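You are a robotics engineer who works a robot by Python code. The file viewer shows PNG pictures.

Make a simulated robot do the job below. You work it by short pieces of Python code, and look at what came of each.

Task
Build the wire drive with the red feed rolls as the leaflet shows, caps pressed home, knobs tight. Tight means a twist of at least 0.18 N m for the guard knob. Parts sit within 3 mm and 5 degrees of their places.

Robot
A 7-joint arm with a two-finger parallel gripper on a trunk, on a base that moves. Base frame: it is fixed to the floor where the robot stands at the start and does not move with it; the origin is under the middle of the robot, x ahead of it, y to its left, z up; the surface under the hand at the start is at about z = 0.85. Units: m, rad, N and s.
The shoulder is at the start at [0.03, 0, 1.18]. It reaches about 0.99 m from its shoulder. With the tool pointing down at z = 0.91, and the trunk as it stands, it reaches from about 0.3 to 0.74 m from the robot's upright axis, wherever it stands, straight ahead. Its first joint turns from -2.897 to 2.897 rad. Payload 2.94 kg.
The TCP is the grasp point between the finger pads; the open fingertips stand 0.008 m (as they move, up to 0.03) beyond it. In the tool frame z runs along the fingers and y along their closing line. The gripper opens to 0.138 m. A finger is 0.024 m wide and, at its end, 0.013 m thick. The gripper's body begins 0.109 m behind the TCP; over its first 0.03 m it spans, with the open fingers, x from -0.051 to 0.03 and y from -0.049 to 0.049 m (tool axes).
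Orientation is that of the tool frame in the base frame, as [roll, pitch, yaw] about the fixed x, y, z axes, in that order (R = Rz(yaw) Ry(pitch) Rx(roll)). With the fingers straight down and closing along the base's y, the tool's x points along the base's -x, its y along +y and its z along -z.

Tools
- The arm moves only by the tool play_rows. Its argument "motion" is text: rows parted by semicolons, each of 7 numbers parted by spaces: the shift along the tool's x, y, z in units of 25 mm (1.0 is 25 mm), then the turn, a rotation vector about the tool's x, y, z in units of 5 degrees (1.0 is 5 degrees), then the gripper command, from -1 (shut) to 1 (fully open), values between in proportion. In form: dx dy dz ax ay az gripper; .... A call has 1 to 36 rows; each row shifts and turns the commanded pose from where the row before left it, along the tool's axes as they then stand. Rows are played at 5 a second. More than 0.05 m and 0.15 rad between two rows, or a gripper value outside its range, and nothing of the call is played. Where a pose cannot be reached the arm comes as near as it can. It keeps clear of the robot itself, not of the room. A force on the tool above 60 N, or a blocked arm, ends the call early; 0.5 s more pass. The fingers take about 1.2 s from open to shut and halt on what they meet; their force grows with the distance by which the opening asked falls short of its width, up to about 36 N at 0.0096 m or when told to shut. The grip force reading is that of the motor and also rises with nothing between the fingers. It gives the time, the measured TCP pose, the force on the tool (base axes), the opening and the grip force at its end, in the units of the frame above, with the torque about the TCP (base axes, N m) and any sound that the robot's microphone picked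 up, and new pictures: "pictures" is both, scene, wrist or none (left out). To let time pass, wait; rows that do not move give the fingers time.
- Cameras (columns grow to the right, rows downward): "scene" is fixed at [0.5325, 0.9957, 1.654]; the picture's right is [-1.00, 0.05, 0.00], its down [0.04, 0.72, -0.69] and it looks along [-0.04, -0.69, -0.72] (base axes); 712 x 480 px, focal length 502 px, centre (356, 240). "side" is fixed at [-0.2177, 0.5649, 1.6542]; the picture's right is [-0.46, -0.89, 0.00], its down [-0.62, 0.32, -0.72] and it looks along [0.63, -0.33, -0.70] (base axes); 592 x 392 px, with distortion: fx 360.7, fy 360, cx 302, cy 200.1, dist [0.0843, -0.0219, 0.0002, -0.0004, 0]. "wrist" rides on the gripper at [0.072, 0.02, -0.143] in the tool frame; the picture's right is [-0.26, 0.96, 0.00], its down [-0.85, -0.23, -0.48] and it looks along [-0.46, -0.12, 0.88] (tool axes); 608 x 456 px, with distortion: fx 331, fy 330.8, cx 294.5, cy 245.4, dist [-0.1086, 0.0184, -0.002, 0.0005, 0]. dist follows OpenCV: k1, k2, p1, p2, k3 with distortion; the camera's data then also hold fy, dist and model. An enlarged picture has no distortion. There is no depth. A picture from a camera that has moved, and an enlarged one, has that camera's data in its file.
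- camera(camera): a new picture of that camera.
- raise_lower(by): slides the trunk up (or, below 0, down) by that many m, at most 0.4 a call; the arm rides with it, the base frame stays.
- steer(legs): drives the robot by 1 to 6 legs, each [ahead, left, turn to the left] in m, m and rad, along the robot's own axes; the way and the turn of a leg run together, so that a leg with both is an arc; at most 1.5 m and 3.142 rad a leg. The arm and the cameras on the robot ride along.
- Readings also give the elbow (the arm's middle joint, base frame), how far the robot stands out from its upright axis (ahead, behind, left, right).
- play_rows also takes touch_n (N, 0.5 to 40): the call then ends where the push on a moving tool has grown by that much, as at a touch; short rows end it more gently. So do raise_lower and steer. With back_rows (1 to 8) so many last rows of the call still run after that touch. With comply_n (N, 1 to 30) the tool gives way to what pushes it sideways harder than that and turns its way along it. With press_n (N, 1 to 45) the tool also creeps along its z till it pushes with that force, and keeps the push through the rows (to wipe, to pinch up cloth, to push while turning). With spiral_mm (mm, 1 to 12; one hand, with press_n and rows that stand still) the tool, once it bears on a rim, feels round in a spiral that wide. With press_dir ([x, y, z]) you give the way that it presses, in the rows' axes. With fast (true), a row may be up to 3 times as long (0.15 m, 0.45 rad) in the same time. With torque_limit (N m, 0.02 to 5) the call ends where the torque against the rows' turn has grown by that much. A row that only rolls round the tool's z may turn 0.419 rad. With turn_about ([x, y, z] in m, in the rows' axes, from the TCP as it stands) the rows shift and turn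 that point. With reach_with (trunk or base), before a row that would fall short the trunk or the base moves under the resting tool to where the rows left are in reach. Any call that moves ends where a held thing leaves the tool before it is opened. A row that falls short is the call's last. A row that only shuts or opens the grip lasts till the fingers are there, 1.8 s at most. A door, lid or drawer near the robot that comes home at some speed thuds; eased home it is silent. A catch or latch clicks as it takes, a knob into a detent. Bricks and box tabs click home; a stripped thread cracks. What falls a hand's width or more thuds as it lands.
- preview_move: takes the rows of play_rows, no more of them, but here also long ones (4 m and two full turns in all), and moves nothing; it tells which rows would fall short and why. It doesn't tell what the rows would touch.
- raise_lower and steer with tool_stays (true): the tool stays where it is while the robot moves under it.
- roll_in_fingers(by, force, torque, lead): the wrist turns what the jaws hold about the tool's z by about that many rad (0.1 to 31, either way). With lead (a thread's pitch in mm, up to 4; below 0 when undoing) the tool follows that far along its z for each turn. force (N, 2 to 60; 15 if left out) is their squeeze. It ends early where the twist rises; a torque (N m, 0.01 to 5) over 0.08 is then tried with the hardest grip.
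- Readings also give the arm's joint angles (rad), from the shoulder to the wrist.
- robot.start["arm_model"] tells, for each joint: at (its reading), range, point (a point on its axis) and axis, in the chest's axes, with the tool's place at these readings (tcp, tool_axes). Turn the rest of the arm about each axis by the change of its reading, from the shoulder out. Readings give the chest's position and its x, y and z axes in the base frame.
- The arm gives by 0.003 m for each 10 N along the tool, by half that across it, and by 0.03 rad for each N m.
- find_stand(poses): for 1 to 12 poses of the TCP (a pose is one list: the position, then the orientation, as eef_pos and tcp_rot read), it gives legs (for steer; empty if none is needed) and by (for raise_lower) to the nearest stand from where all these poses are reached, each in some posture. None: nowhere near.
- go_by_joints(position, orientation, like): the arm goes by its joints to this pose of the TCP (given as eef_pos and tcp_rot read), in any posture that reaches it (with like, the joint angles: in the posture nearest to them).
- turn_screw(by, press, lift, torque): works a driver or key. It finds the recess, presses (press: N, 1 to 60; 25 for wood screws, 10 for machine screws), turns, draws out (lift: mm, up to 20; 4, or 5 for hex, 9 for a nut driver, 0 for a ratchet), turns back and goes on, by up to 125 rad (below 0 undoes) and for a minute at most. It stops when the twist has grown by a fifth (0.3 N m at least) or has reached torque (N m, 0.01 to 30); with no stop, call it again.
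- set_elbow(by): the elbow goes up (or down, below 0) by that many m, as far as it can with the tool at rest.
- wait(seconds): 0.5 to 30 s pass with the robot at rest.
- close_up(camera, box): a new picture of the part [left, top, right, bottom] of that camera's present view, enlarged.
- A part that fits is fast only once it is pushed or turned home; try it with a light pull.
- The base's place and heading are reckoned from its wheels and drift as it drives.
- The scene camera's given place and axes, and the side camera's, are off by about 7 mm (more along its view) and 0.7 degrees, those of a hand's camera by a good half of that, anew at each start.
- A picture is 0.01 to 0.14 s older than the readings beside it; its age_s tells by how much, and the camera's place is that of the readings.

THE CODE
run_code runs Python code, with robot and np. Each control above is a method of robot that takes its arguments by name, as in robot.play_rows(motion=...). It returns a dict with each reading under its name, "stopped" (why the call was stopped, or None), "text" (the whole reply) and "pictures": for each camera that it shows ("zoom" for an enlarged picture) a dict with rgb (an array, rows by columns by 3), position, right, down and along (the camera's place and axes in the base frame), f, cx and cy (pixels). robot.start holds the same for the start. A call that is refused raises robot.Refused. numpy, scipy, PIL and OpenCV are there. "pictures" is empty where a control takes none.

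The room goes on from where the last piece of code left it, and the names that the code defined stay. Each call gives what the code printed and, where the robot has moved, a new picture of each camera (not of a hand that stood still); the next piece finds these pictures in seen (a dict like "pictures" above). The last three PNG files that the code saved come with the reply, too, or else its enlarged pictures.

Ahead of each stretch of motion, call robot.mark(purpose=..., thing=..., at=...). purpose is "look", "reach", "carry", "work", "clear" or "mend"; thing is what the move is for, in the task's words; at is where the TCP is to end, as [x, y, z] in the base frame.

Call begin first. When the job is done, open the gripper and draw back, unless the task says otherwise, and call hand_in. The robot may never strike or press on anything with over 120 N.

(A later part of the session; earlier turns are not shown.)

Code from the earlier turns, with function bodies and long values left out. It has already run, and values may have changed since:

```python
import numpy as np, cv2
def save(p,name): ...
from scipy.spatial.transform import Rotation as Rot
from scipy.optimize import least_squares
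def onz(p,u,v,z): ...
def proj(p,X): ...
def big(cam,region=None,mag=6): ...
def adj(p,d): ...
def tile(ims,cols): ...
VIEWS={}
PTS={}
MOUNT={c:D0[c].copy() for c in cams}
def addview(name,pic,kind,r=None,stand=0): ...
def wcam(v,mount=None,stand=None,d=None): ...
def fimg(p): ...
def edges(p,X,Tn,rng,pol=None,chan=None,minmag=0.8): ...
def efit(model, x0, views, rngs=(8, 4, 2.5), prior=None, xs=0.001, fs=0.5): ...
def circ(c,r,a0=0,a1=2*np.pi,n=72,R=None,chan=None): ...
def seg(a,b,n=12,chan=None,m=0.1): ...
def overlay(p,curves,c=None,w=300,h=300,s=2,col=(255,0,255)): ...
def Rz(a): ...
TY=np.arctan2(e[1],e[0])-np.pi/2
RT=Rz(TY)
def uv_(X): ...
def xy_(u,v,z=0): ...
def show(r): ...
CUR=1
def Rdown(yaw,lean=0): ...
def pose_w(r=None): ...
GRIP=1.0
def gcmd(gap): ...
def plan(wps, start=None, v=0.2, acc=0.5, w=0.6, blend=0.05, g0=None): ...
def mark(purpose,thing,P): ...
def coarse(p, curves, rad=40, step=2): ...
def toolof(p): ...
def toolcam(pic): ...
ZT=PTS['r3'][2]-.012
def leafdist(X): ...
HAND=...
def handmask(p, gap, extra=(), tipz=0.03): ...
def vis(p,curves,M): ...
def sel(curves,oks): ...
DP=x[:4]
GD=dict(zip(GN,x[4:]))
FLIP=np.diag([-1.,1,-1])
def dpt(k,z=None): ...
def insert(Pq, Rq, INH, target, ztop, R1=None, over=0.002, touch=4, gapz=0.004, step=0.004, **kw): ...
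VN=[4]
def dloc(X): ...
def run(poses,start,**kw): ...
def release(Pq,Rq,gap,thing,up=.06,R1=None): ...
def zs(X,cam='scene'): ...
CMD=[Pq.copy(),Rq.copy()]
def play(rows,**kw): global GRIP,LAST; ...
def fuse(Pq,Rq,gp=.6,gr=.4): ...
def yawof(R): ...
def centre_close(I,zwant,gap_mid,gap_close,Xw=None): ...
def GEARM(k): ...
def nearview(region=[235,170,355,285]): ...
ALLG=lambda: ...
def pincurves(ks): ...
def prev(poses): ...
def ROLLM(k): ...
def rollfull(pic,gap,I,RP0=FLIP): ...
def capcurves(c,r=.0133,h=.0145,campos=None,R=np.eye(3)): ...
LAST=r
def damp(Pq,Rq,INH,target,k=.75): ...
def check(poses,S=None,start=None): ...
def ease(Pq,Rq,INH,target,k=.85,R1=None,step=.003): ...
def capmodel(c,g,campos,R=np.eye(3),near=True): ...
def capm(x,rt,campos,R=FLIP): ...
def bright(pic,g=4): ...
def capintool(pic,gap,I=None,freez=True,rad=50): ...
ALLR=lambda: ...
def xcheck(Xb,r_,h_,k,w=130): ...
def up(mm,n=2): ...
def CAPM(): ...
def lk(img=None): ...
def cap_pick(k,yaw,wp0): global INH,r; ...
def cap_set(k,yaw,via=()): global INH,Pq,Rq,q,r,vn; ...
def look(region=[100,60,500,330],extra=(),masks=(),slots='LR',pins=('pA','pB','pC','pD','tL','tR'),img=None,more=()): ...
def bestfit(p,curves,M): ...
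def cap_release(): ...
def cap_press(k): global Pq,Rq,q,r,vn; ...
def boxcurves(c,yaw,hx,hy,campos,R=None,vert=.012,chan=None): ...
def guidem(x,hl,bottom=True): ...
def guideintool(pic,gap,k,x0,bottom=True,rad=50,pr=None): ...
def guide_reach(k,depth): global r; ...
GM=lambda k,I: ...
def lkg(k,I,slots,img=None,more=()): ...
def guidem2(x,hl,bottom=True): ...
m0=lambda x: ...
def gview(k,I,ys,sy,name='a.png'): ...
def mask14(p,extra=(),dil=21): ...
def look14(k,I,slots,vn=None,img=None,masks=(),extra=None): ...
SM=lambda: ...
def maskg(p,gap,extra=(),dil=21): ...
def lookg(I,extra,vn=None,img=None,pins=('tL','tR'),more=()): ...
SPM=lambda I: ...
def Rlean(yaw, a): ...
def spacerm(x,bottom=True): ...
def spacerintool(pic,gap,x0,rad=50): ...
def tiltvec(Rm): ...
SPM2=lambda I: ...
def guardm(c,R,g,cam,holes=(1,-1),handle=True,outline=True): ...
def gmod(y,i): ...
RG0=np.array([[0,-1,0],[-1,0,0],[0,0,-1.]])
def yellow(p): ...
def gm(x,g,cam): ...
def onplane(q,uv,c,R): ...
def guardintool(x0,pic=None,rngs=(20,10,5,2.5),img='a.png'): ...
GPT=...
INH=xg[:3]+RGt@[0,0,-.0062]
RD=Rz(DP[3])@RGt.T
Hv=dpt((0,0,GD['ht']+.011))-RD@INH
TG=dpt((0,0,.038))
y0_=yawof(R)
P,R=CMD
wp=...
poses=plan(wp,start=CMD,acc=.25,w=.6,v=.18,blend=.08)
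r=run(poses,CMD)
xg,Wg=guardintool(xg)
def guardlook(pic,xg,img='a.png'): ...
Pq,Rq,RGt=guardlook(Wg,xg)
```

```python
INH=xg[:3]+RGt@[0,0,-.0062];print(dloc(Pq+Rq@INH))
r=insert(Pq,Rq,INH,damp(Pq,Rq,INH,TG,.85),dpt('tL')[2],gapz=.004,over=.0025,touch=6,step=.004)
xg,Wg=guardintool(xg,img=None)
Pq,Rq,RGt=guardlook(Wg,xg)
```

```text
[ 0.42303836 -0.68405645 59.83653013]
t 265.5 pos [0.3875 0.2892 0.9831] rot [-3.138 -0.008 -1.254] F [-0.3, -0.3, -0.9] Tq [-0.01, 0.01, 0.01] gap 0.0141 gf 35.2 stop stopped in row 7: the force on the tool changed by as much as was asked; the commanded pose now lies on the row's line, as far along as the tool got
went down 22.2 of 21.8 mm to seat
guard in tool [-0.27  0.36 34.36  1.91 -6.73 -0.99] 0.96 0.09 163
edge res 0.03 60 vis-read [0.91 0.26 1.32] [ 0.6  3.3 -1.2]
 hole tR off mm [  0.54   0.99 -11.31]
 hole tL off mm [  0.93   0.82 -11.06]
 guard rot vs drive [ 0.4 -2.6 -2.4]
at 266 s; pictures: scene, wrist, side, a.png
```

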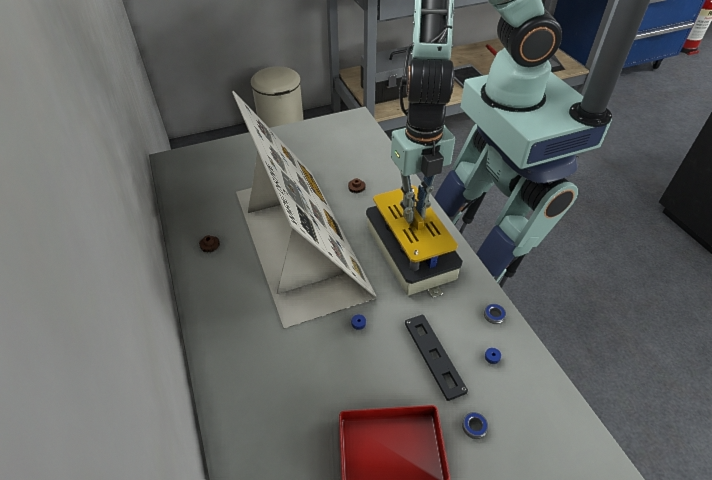

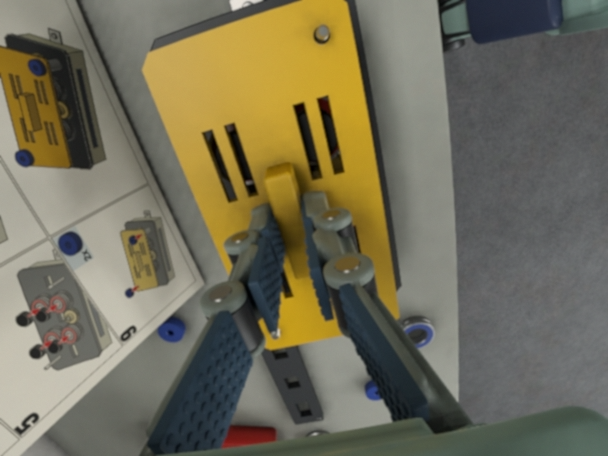

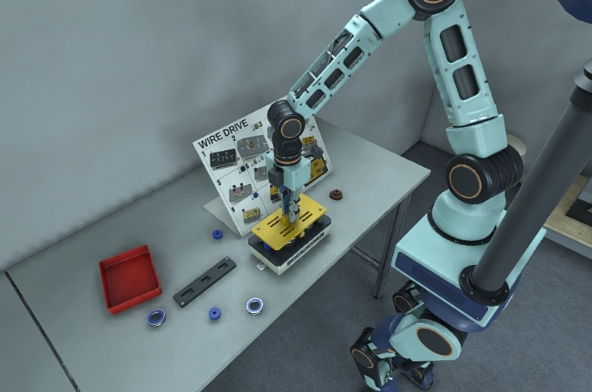

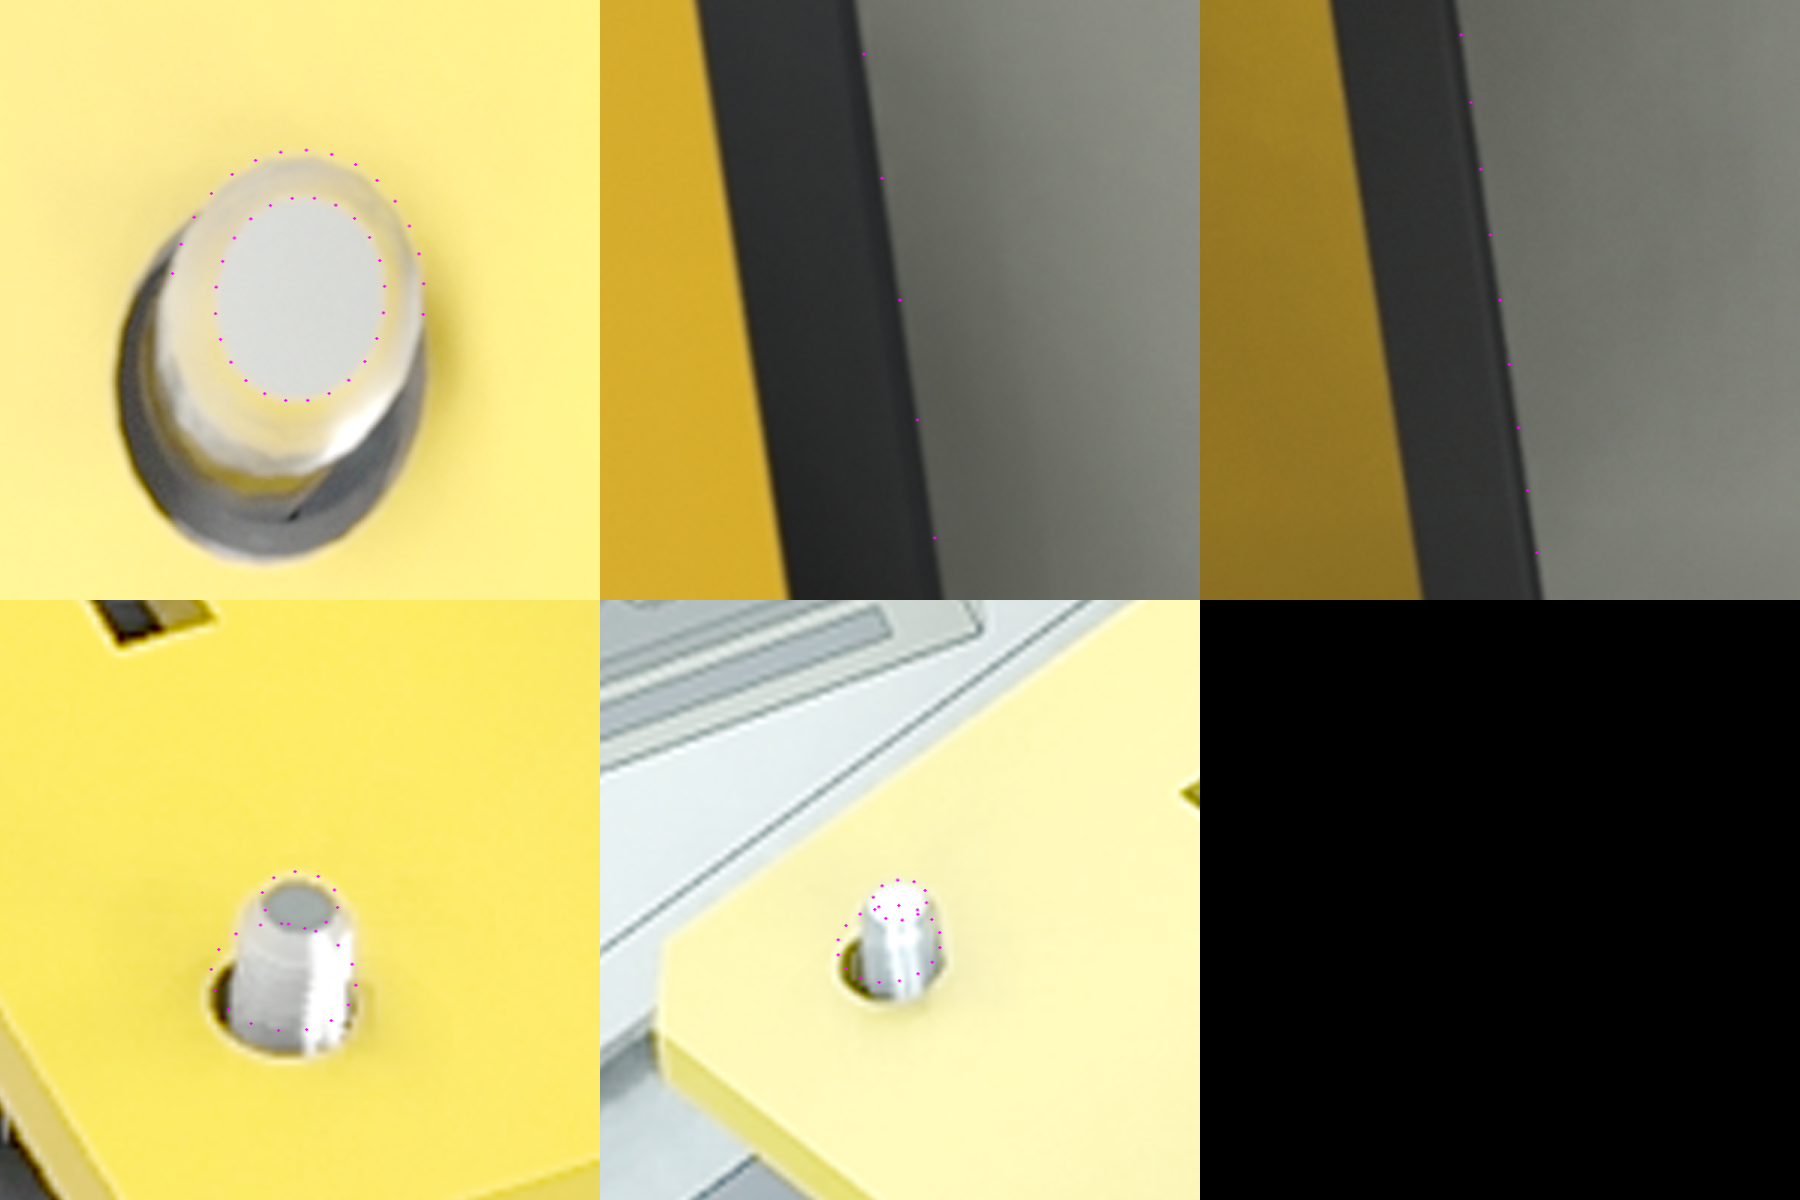

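```python
HAND0=HAND.copy()
def boxs(xr,yr,zr,st=.006):
    g=np.array(np.meshgrid(*[np.linspace(a,b,max(2,int((b-a)/st)+1)) for a,b in(xr,yr,zr)])).reshape(3,-1).T
    return g[np.any((np.abs(g-[xr[0],yr[0],zr[0]])<1e-9)|(np.abs(g-[xr[1],yr[1],zr[1]])<1e-9),axis=1)]
HAND=np.vstack([boxs((-.031,.031),(-.05,.05),(-.19,-.108)),boxs((-.052,-.03),(-.03,.03),(-.18,-.108)),boxs((.03,.102),(-.004,.046),(-.185,-.128)),boxs((-.015,.015),(-.046,.046),(-.11,.03)),boxs((-.04,.04),(-.04,.04),(-.3,-.19),.02)])
ims=[]
for k in('k1','k2'):
    Xb=np.r_[PTS[k][:2],ZT]
    for cam in('scene','side'):
        ps=zs(Xb+[0,0,.007],cam);ims.append(overlay(bright(ps),[circ(Xb,.01375,n=30),circ(PTS[k],.01375,n=30)],Xb+[0,0,.007],150,150,3))
save(tile(ims,4),'a.png')
Pm,Rm=pose_w();fuse((Pq+Pm)/2-[0,0,.0005],Rm,gp=.6,gr=.3)
G=np.r_[PTS['k1'][:2],ZT+.037]
for dy in(-.1,0,.1,.2,.3):
    RK=Rdown(TY+np.pi/2+dy)
    wp=[(np.r_[CMD[0][:2],1.025],CMD[1],gcmd(.022)),(xy_(.58,.305,1.015),RK,gcmd(.042)),(np.r_[G[:2],.95]+RT@[-.004,.012,0],RK,gcmd(.046)),(G,RK,gcmd(.042))]
    poses=plan(wp,start=CMD,acc=.28,w=.7,v=.18,g0=gcmd(.022),blend=.06);print(dy,end=' ');check(poses)
ps=big('side',[185,125,275,250]);ps['cam']='side';ps=adj(ps,MOUNT['side'])
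save(overlay(ps,[seg(xy_(.576,.23,.85),xy_(.727,.23,1.114),n=40,m=0)],None,w=500,h=750,s=1),'b.png')
```

```text
actual-cmd [0.45 0.41 0.16] [-1.4 -3.4 -0.1]
-0.1 rows 14 clear: hand-leaflet 0.008 at [0.633 0.274 0.886] forearm-leaflet 0.070 wall 0.266 reach 0.418..0.627 elbow out 0.147
0 rows 14 clear: hand-leaflet 0.013 at [0.633 0.274 0.886] forearm-leaflet 0.070 wall 0.269 reach 0.418..0.627 elbow out 0.147
0.1 rows 14 clear: hand-leaflet 0.016 at [0.633 0.274 0.886] forearm-leaflet 0.070 wall 0.266 reach 0.418..0.627 elbow out 0.147
0.2 rows 14 clear: hand-leaflet 0.013 at [0.633 0.274 0.886] forearm-leaflet 0.070 wall 0.264 reach 0.418..0.627 elbow out 0.147
0.3 rows 14 clear: hand-leaflet 0.005 at [0.633 0.274 0.886] forearm-leaflet 0.070 wall 0.262 reach 0.418..0.627 elbow out 0.147
at 266 s; pictures: a.png, b.png
```

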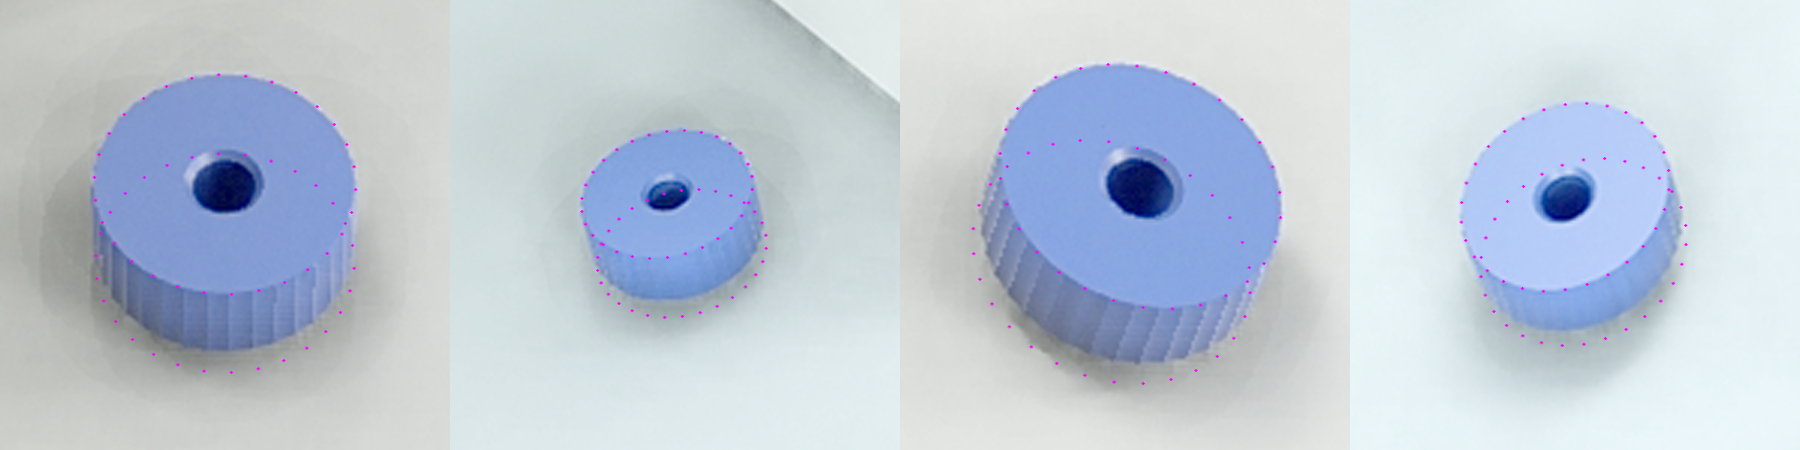

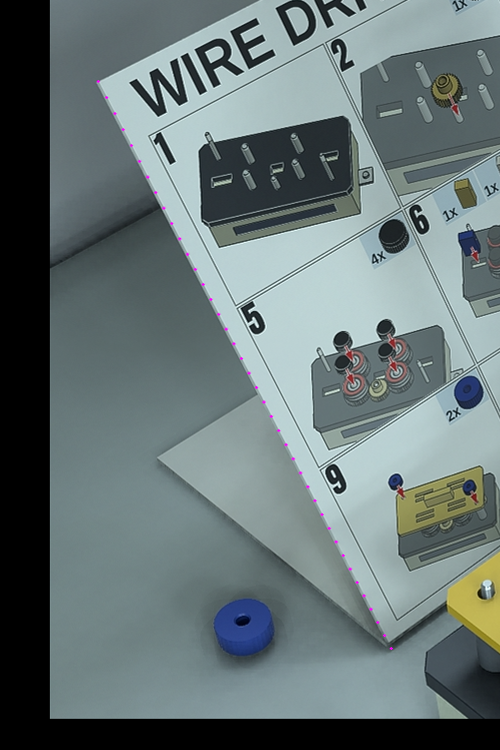

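```python
RK=Rdown(TY+np.pi/2+.09)
wp=[(np.r_[CMD[0][:2],1.025],CMD[1],gcmd(.022)),(xy_(.58,.305,1.015),RK,gcmd(.042)),(np.r_[G[:2],.95]+RT@[-.004,.012,0],RK,gcmd(.046)),(G,RK,gcmd(.043))]
poses=plan(wp,start=CMD,acc=.22,w=.7,v=.18,g0=gcmd(.022),blend=.06);check(poses);prev(poses)
for P,R,g in poses: print(uv_(P).round(3),round(leafdist(P+HAND@R.T).min(),3),end=' ')
r=release(CMD[0],CMD[1],.022,'guard');show(r)
mark('reach','guard knob',G);r=run(poses,CMD);assert not r['stopped']
HK=.0147
def knobm(x):
    c=np.array(x[:3]);return [circ(c+[0,0,-HK],.0137,n=72,R=FLIP),circ(c+[0,0,-HK],.0040,n=36,R=FLIP)]
def knobintool(pic,gap,x0,rad=50):
    qt=toolcam(bright(pic));M=handmask(pic,gap+.003);x0=np.array(x0,float)
    if rad:
        d=coarse(qt,sel(knobm(x0),vis(qt,knobm(x0),M)),rad);top=x0[:3]-[0,0,HK];x0[:3]=onz(qt,*(proj(qt,top)+d),top[2])+[0,0,HK]
    oks=vis(qt,knobm(x0),M);f=lambda y:np.r_[y,x0[2:]]
    y,inf=efit(lambda y,i:sel(knobm(f(y)),oks),x0[:2],[qt],rngs=(8,4,2.5));x=f(y)
    print('knob in tool',(x*1000).round(2),round(inf['inl'],2),round(inf['med'],2))
    return x,inf,overlay(qt,sel(knobm(x),oks)+[circ(x[:3]-[0,0,.004],.0137,n=40)],x[:3]-[0,0,.012],w=560,h=520,s=1)
Wg=big('wrist',[230,160,360,285]);fimg(Wg)
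Pm,Rm=pose_w();exp_=Rm.T@(np.r_[PTS['k1'][:2],ZT]-Pm);print(exp_*1000)
x,inf,im=knobintool(Wg,LAST['finger_gap'],exp_);save(cv2.resize(im,None,fx=1.5,fy=1.5),'a.png')
```

```text
rows 15 clear: hand-leaflet 0.015 at [0.633 0.274 0.886] forearm-leaflet 0.070 wall 0.266 reach 0.418..0.627 elbow out 0.144
every row is in reach
[0.461 0.145 0.987] 0.114 [0.461 0.145 0.999] 0.119 [0.464 0.148 1.018] 0.127 [0.479 0.169 1.023] 0.116 [0.5   0.197 1.022] 0.098 [0.52  0.224 1.02 ] 0.079 [0.541 0.252 1.018] 0.061 [0.561 0.279 1.016] 0.055 [0.586 0.297 1.003] 0.057 [0.609 0.294 0.977] 0.05 [0.625 0.287 0.948] 0.034 [0.631 0.281 0.922] 0.024 [0.632 0.277 0.902] 0.019 [0.633 0.275 0.89 ] 0.016 [0.633 0.274 0.886] 0.015 t 266.1 pos [0.3875 0.2893 0.9832] rot [-3.138 -0.008 -1.254] F [0.9, -0.2, 0.4] Tq [0.0, 0.02, 0.0] gap 0.0223 gf 0.0 stop None
t 269.6 pos [0.5096 0.4641 0.8851] rot [ 3.139e+00 -3.000e-03 -1.156e+00] F [0.0, 0.5, -1.3] Tq [-0.05, 0.02, -0.02] gap 0.0431 gf 0.2 stop None
 rows 15 err mm [-0.12 -2.17 -1.19] rot err [-3.8  1.1  3. ] elbow [0.44  0.015 1.297] J [-0.175, 1.173, 0.789, 1.192, -0.826, 1.096, -0.66]
[-2.0324491  -1.10702786 35.80172675]
knob in tool [-1.49 -1.12 35.8 ] 0.45 1.17
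at 270 s; pictures: scene, wrist, side, a.png
```

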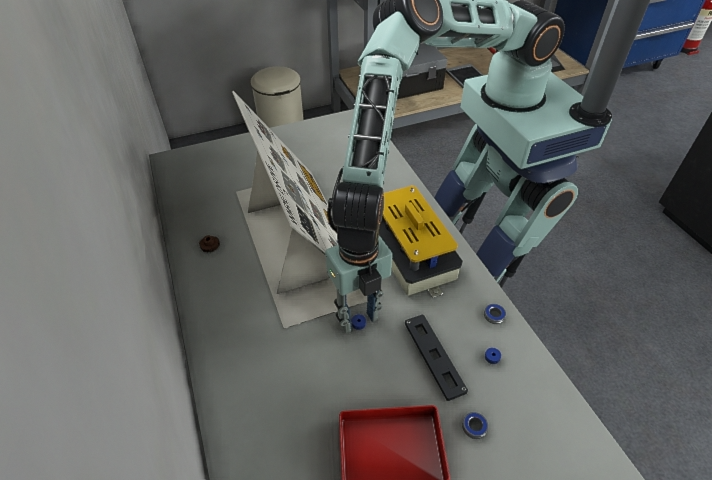

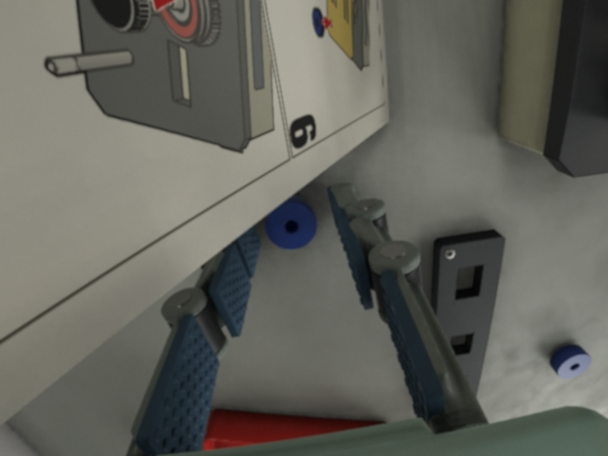

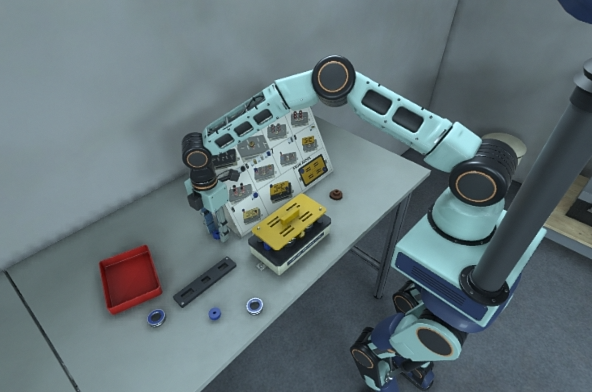

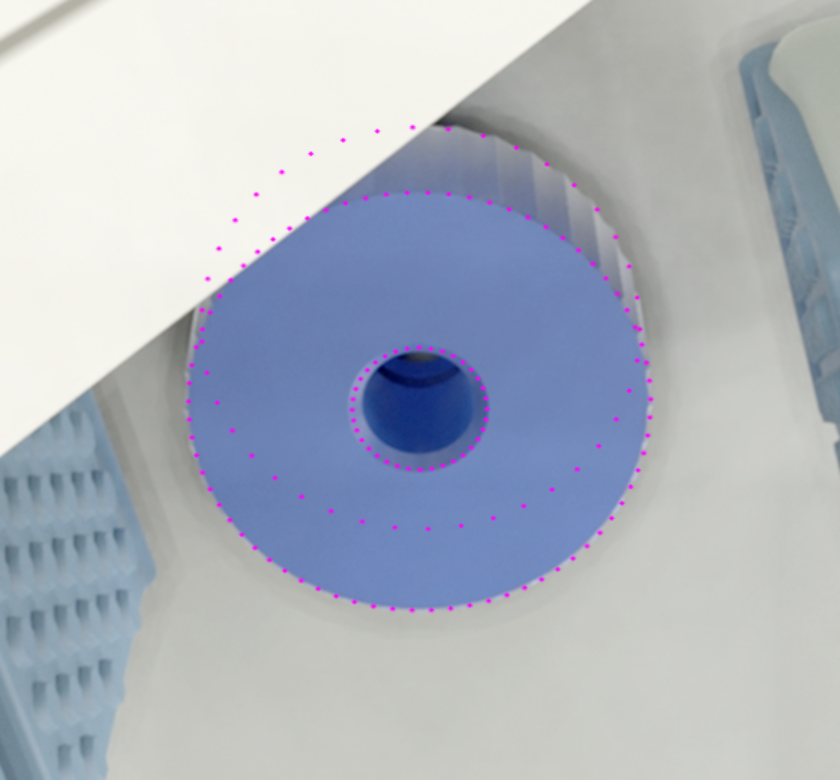

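```python
Pm,Rm=pose_w();fuse(Pm,Rm,gp=.6,gr=.25)
r=centre_close(np.array([-.0014,-.0009,.0358]),.0338,.034,.019)
Wg=big('wrist',[230,160,360,285]);fimg(Wg)
Pm,Rm=pose_w();zz=Pm[2]-ZT;print('z',zz)
x,inf,im=knobintool(Wg,LAST['finger_gap'],[0,.00023,zz],rad=20);save(cv2.resize(im,None,fx=1.5,fy=1.5),'a.png')
INH=x.copy();RKs=Rdown(TY+np.pi/2+.09);TG=dpt('tL',.044);Hv=dpt('tL')+[0,0,.008]-RKs@INH
P,R=CMD
wp=[(P+RT@[-.002,.010,.045],R,None),(xy_(.59,.295,1.01),RKs,None),(np.r_[Hv[:2],1.018],RKs,None),(Hv,None,None)]
poses=plan(wp,start=CMD,acc=.22,w=.7,v=.18,blend=.05);check(poses);prev(poses)
for P,R,g in poses: print(dloc(P+R@INH).round(0),round(leafdist(P+HAND@R.T).min(),3),end=' ')
```

```text
actual-cmd [-0.12 -2.17 -1.19] [-3.8  1.1  3. ]
t 270.3 pos [0.5099 0.4663 0.8842] rot [ 3.137e+00 -3.000e-03 -1.156e+00] F [-0.4, -1.2, 0.4] Tq [0.04, -0.02, 0.0] gap 0.0273 gf 26.4 stop None
z 0.03491041277792328
knob in tool [-0.14  0.33 34.91] 0.42 1.45
rows 12 clear: hand-leaflet 0.016 at [0.633 0.275 0.885] forearm-leaflet 0.070 wall 0.266 reach 0.495..0.629 elbow out 0.198
every row is in reach
[172. 132. -52.] 0.016 [171. 134. -41.] 0.02 [170. 139. -22.] 0.025 [162. 143.   4.] 0.034 [147. 147.  33.] 0.046 [126. 144.  59.] 0.047 [ 99. 129.  73.] 0.05 [ 73. 109.  75.] 0.065 [51. 93. 77.] 0.084 [37. 82. 74.] 0.094 [36. 82. 62.] 0.089 [36. 82. 58.] 0.087
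at 270 s; pictures: scene, wrist, side, a.png
```

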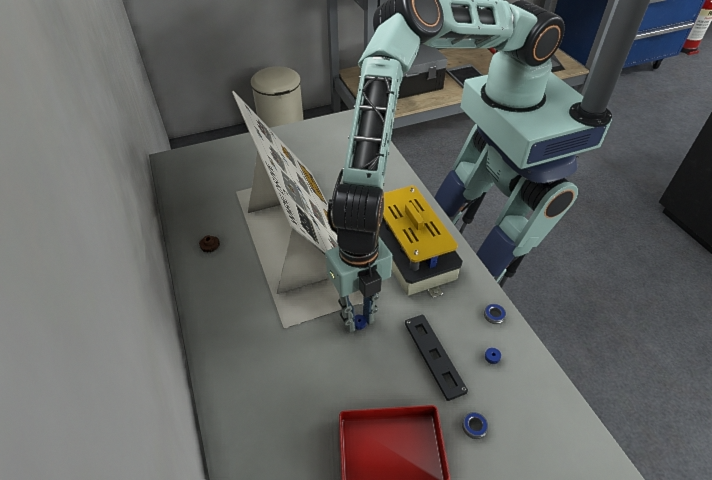

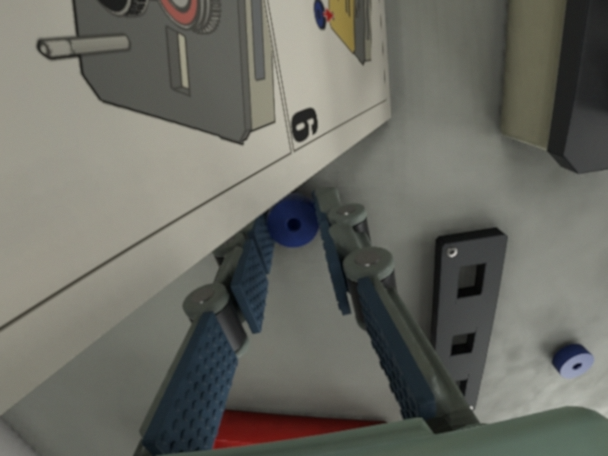

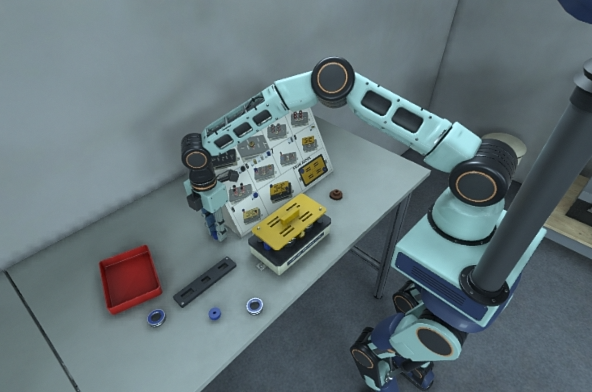

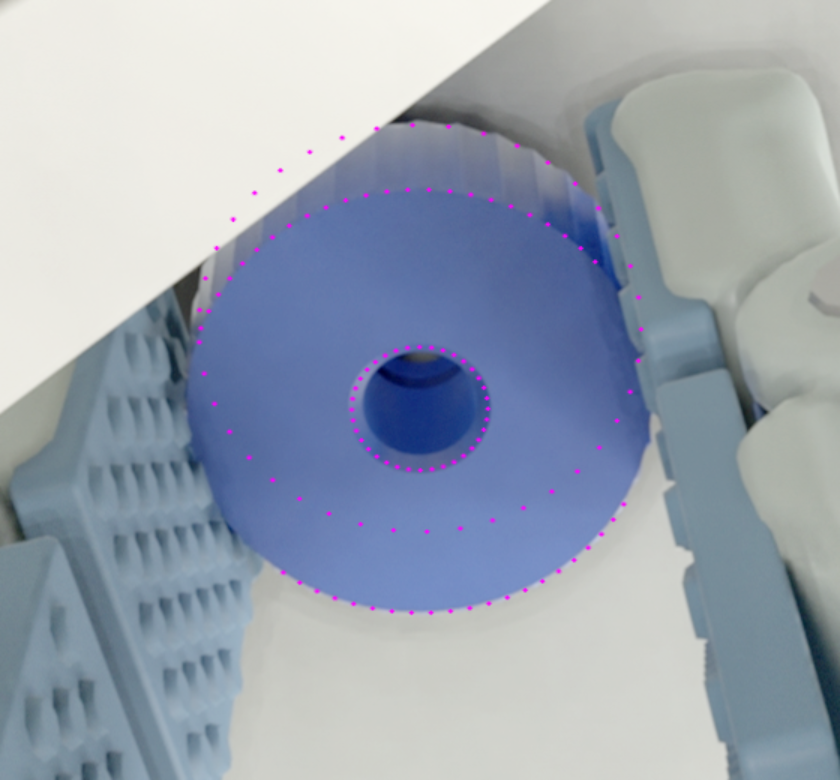

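```python
mark('carry','guard knob',TG-RKs@INH);r=run(poses,CMD);assert not r['stopped']
Wg=big('wrist',[230,160,360,285]);fimg(Wg)
x,inf,im=knobintool(Wg,LAST['finger_gap'],INH,rad=0);INH=x.copy()
def knobcheck(k,Xb,w=130):
    ims=[]
    for cam in('scene','side'):
        ps=zs(dpt(k),cam);ims.append(overlay(bright(ps),[circ(Xb+[0,0,.004],.0137,n=40),circ(Xb+[0,0,HK],.0137,n=40),circ(Xb+[0,0,HK],.004,n=12),circ(dpt(k),.002,n=10),circ(dpt(k,.044),.003,n=14)],dpt(k)+[0,0,.008],w,w,6))
    return ims
Pm,Rm=pose_w();print(dloc(Pm+Rm@INH))
save(tile(knobcheck('tL',Pm+Rm@INH),2),'a.png')
```

```text
t 273.1 pos [0.3974 0.3764 1.    ] rot [ 3.139e+00 -3.000e-03 -1.156e+00] F [-0.6, 0.6, 0.0] Tq [0.0, -0.05, 0.04] gap 0.0273 gf 26.5 stop None
 rows 12 err mm [ 0.95 -0.72  2.05] rot err [-3.8  1.1  3. ] elbow [ 0.36  -0.051  1.439] J [0.051, 0.723, 0.956, 1.798, -0.693, 1.004, -0.483]
knob in tool [-0.16  0.34 34.91] 0.42 1.33
[36.42634752 80.60801194 60.46434589]
at 273 s; pictures: scene, wrist, side, a.png
```

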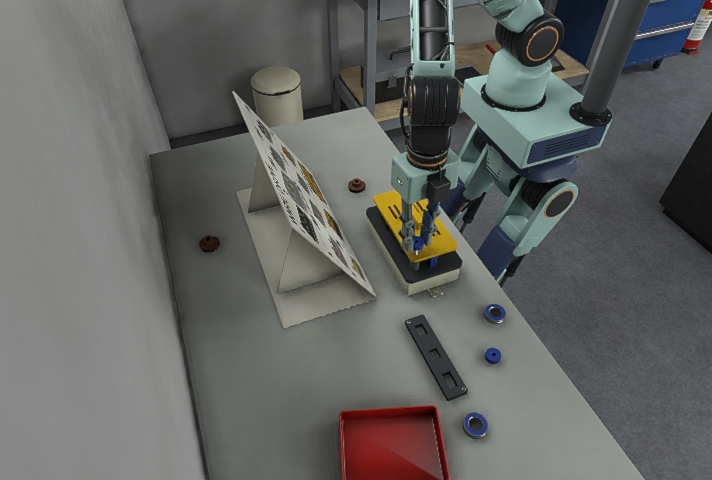

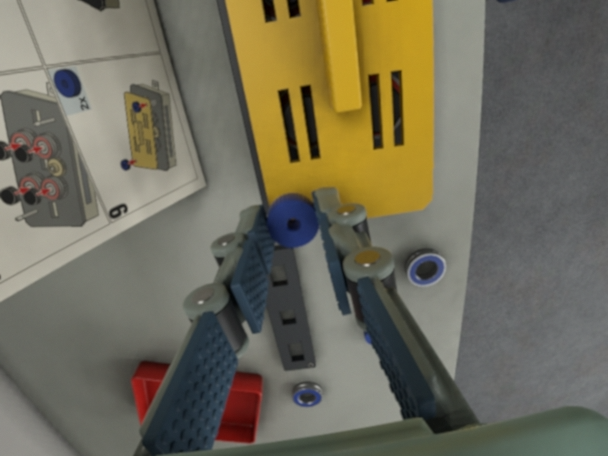

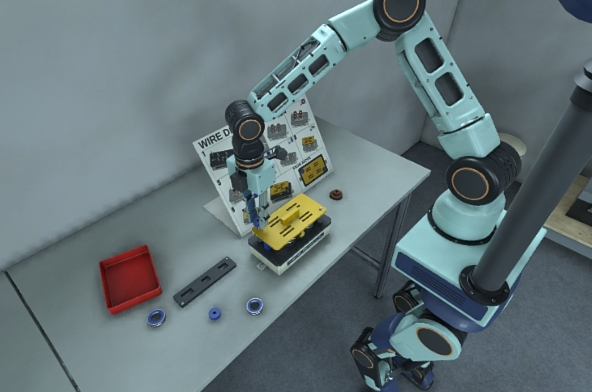

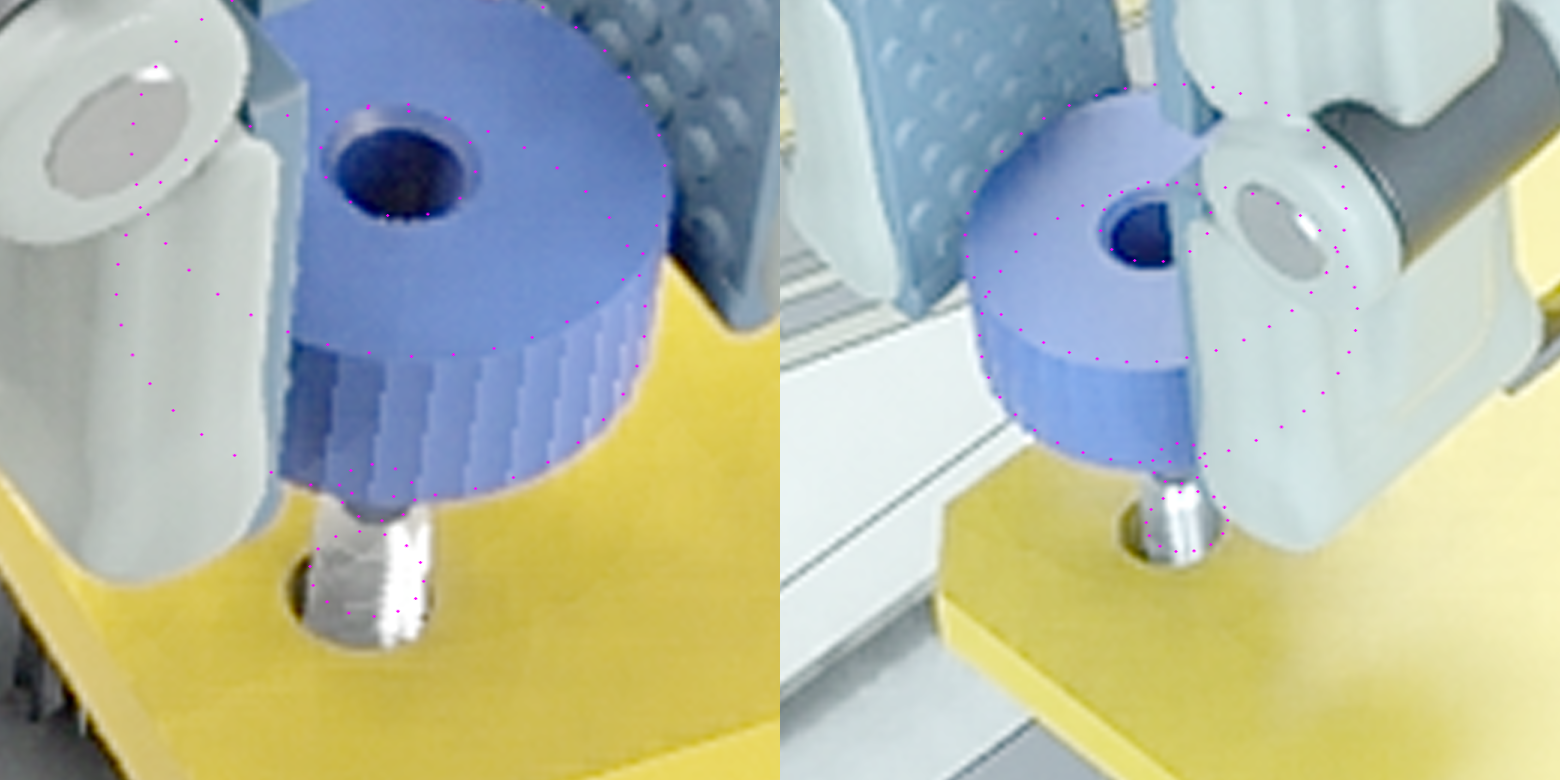

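```python
Pq,Rq=pose_w()
r=insert(Pq,Rq,INH,damp(Pq,Rq,INH,TG,.9),dpt('tL')[2],gapz=.003,over=0.,touch=4,step=.003)
Pm,Rm=pose_w();print(dloc(Pm+Rm@INH));print(r['text'])
save(tile(knobcheck('tL',Pm+Rm@INH),2),'a.png')
```

```text
t 275.0 pos [0.3956 0.3764 0.9882] rot [ 3.137 -0.005 -1.156] F [0.0, 0.2, 0.7] Tq [-0.1, 0.03, -0.02] gap 0.0273 gf 26.3 stop stopped in row 7: the force on the tool changed by as much as was asked; the commanded pose now lies on the row's line, as far along as the tool got
went down 11.8 of 16.5 mm to seat
[34.65432837 81.09631367 48.6652423 ]
time: 275.0
eef_pos: [0.3956, 0.3764, 0.9882]
tcp_rot: [3.137, -0.005, -1.156]
force: [0.0, 0.2, 0.7]
wrist_torque: [-0.1, 0.03, -0.02]
finger_gap: 0.0273
grasp_force: 26.3
joint angles: [0.033, 0.742, 0.935, 1.801, -0.709, 0.983, -0.471]
elbow: [0.3617, 0.0754, 1.4359]
joints allow a turn about the tool's z of: [4.887, -2.793]
trunk travel left (down, up): [-0.402, 0.051]
robot x, y, heading: [0.0918, -0.032, 0.314]
stands out: [0.469, 0.283, 0.347, 0.283]
chest position: [0.0909, -0.0324, 1.1826]
chest axes: [[0.9506, 0.3104, 0.0], [-0.3104, 0.9506, 0.0], [0.0, 0.0, 1.0]]
stops so far: 1
stopped in row 7: the force on the tool changed by as much as was asked; the commanded pose now lies on the row's line, as far along as the tool got
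at 275 s; pictures: scene, wrist, side, a.png
```

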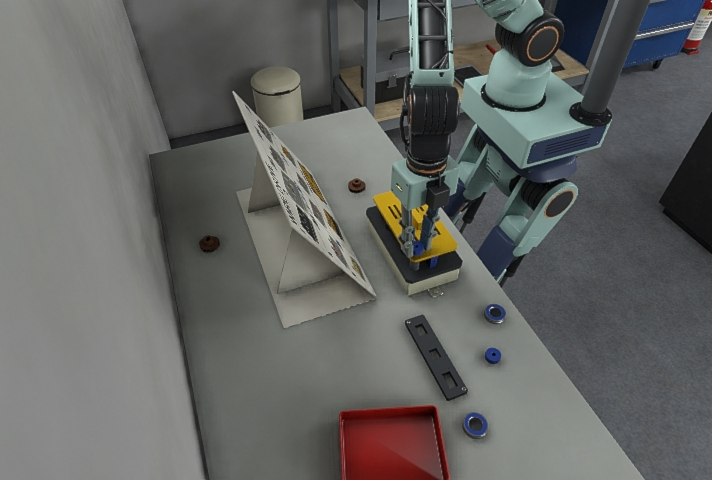

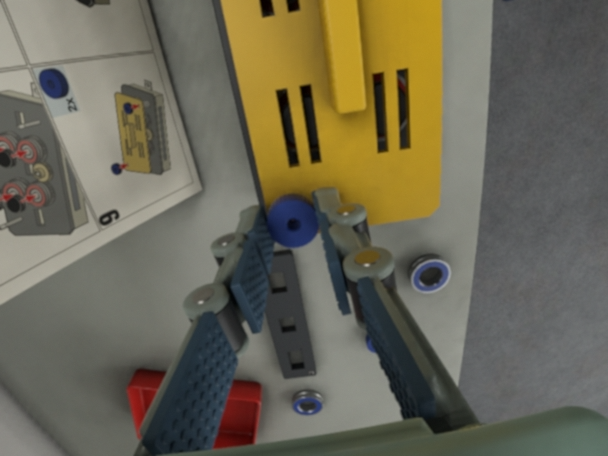

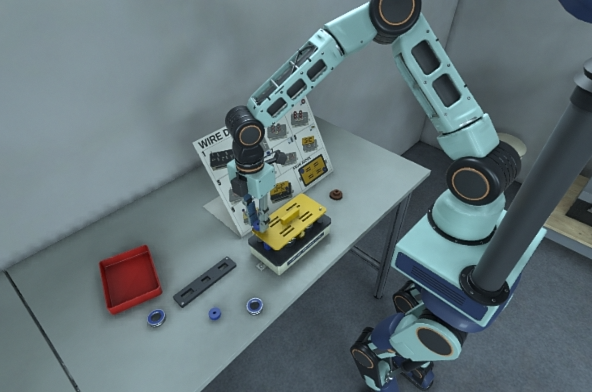

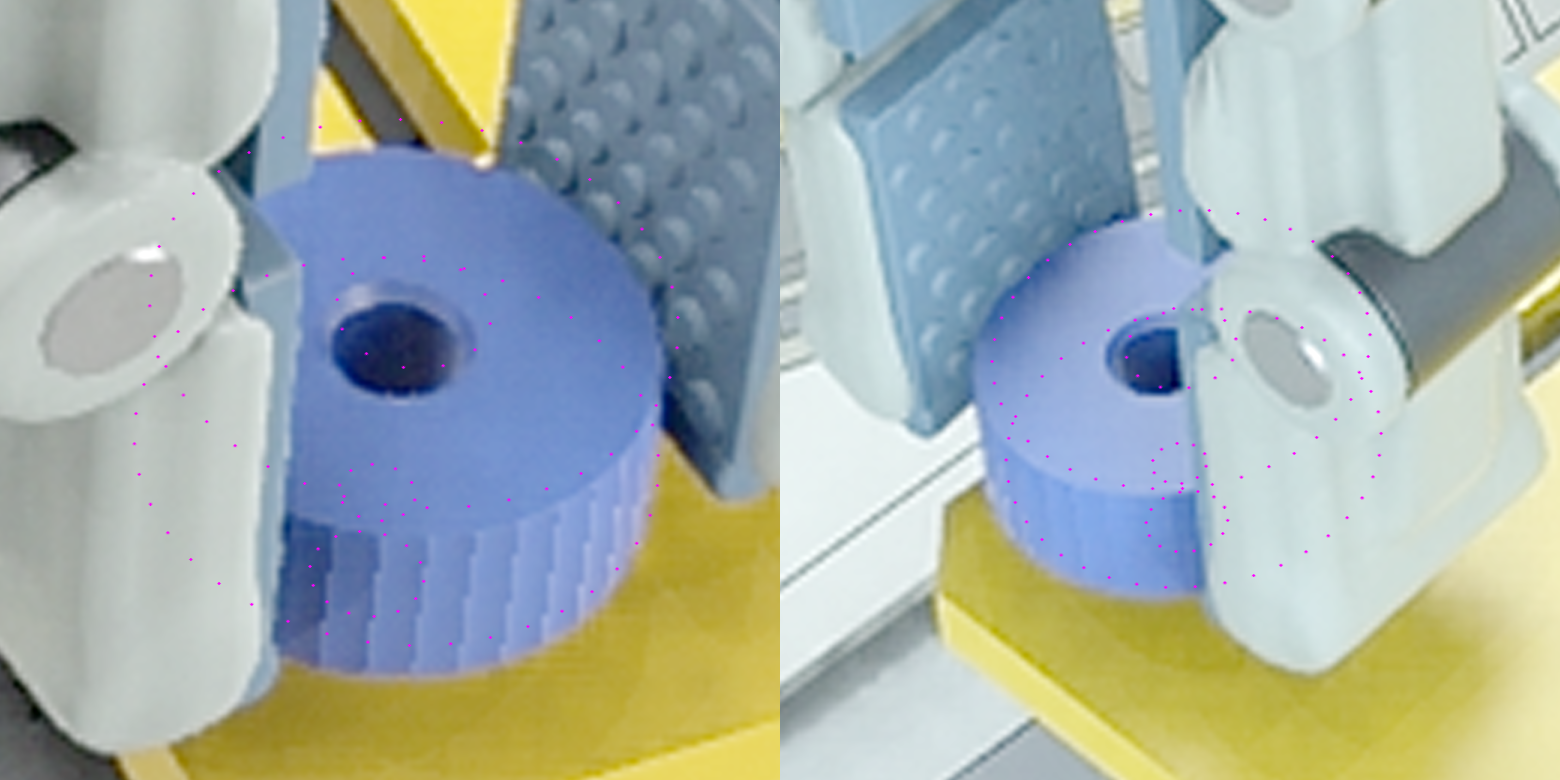

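```python
def blue(p):
    q={k:v for k,v in p.items() if k!='_f'};a=p['rgb'].astype(float);Y=np.clip((a[...,2]-a[...,0]*.5-a[...,1]*.5)*1.5+20,3,255);q['rgb']=np.repeat(Y[...,None],3,2).astype(np.uint8);fimg(q);return q
def knobfit(k,X0,img='a.png',useblue=False):
    V=[zs(dpt(k),cam) for cam in('scene','side')];Vb=[blue(p) if useblue else bright(p) for p in V]
    m=lambda x,i:[circ(x+[0,0,HK],.01365,n=60),circ(x+[0,0,HK-.001],.0032,n=24),circ(x+[0,0,HK],.0042,n=24)]
    x,inf=efit(m,X0,Vb,rngs=(3,2,1.2),fs=.3);print('knob foot at',dloc(x).round(2),'off stud',(dloc(x)-dloc(dpt(k))).round(2),round(inf['inl'],2),round(inf['med'],2))
    if img: save(tile([overlay(bright(p),m(x,0)+[circ(x+[0,0,.004],.0137,n=30)],x+[0,0,.008],130,130,6) for p in V],2),img)
    return x
Xk=knobfit('tL',dpt((.0358,.0819,.0475)))
```

```text
knob foot at [35.95 81.83 47.86] off stud [ 0.09  0.14 -2.55] 0.88 0.51
at 275 s; pictures: a.png
```

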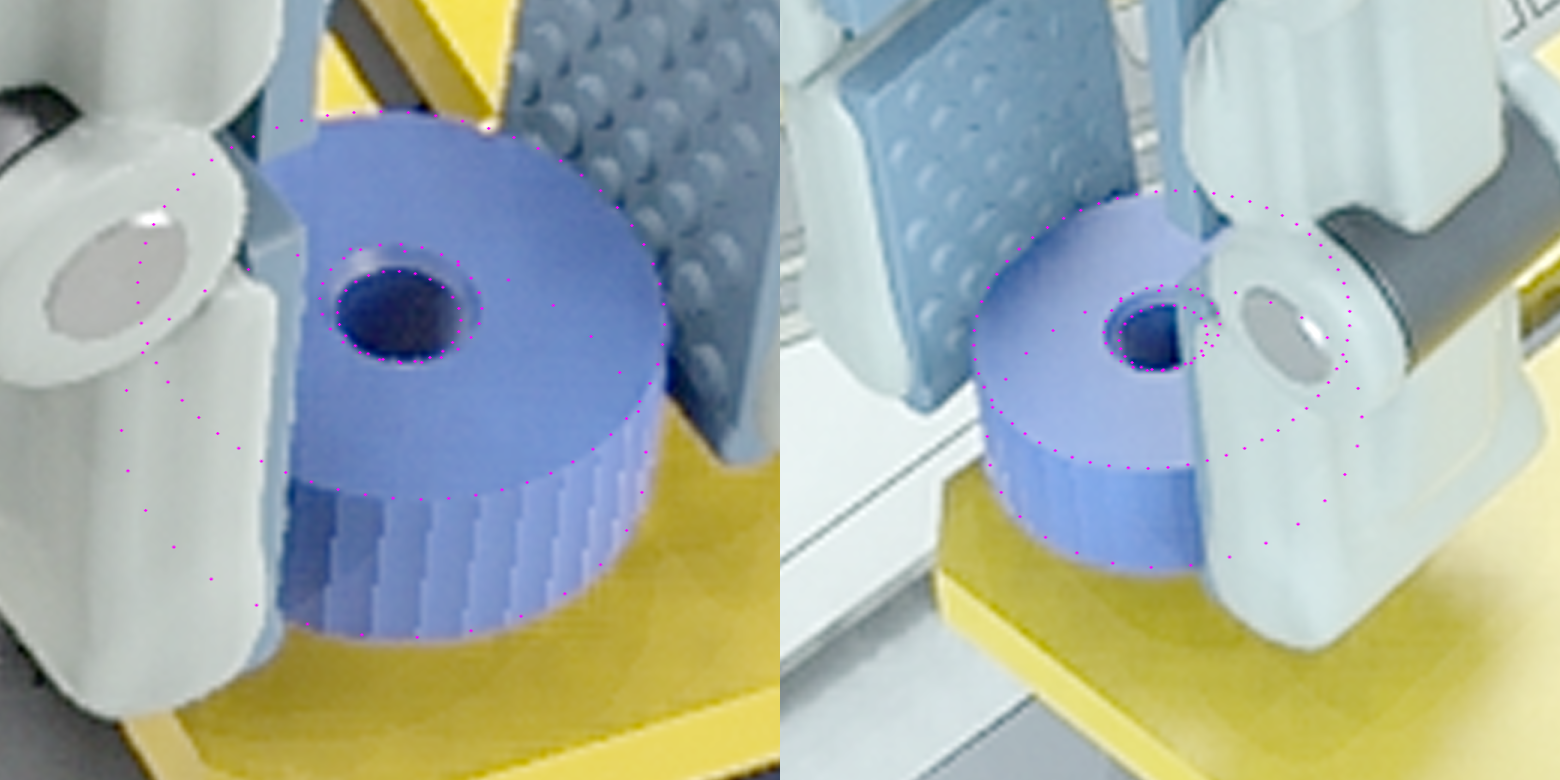

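```python
def rollrows(ang,g,per=.38,dz=0.):
    n=int(np.ceil(abs(ang)/per))+1;w=np.ones(n);w[0]=w[-1]=.5;w/=w.sum()
    return [np.r_[0,0,dz*a/.025,0,0,np.degrees(ang*a)/5,g] for a in w]
mark('work','guard knob',dpt('tL',.0435)+[0,0,INH[2]])
z0=LAST['eef_pos'][2]
r=play(rollrows(4.5,GRIP,per=.33),press_n=4,torque_limit=.15);print(r['text'])
Xk=knobfit('tL',Xk-[0,0,.0007])
```

```text
time: 278.7
eef_pos: [0.3978, 0.3773, 0.9865]
tcp_rot: [-3.136, 0.001, 0.625]
force: [-1.3, 0.5, -2.9]
wrist_torque: [0.05, 0.14, 0.03]
finger_gap: 0.0273
grasp_force: 26.0
joint angles: [-1.22, 0.658, -0.764, 1.81, 0.574, 0.908, 3.026]
elbow: [0.1516, 0.2162, 1.4535]
joints allow a turn about the tool's z of: [0.349, -6.283]
trunk travel left (down, up): [-0.402, 0.051]
robot x, y, heading: [0.0917, -0.032, 0.314]
stands out: [0.516, 0.283, 0.348, 0.283]
chest position: [0.0907, -0.0323, 1.1826]
chest axes: [[0.9505, 0.3106, 0.0001], [-0.3106, 0.9505, -0.0002], [-0.0001, 0.0001, 1.0]]
stops so far: 1
knob foot at [35.95 81.81 47.03] off stud [ 0.09  0.12 -3.39] 0.83 0.48
at 279 s; pictures: scene, wrist, side, a.png
```

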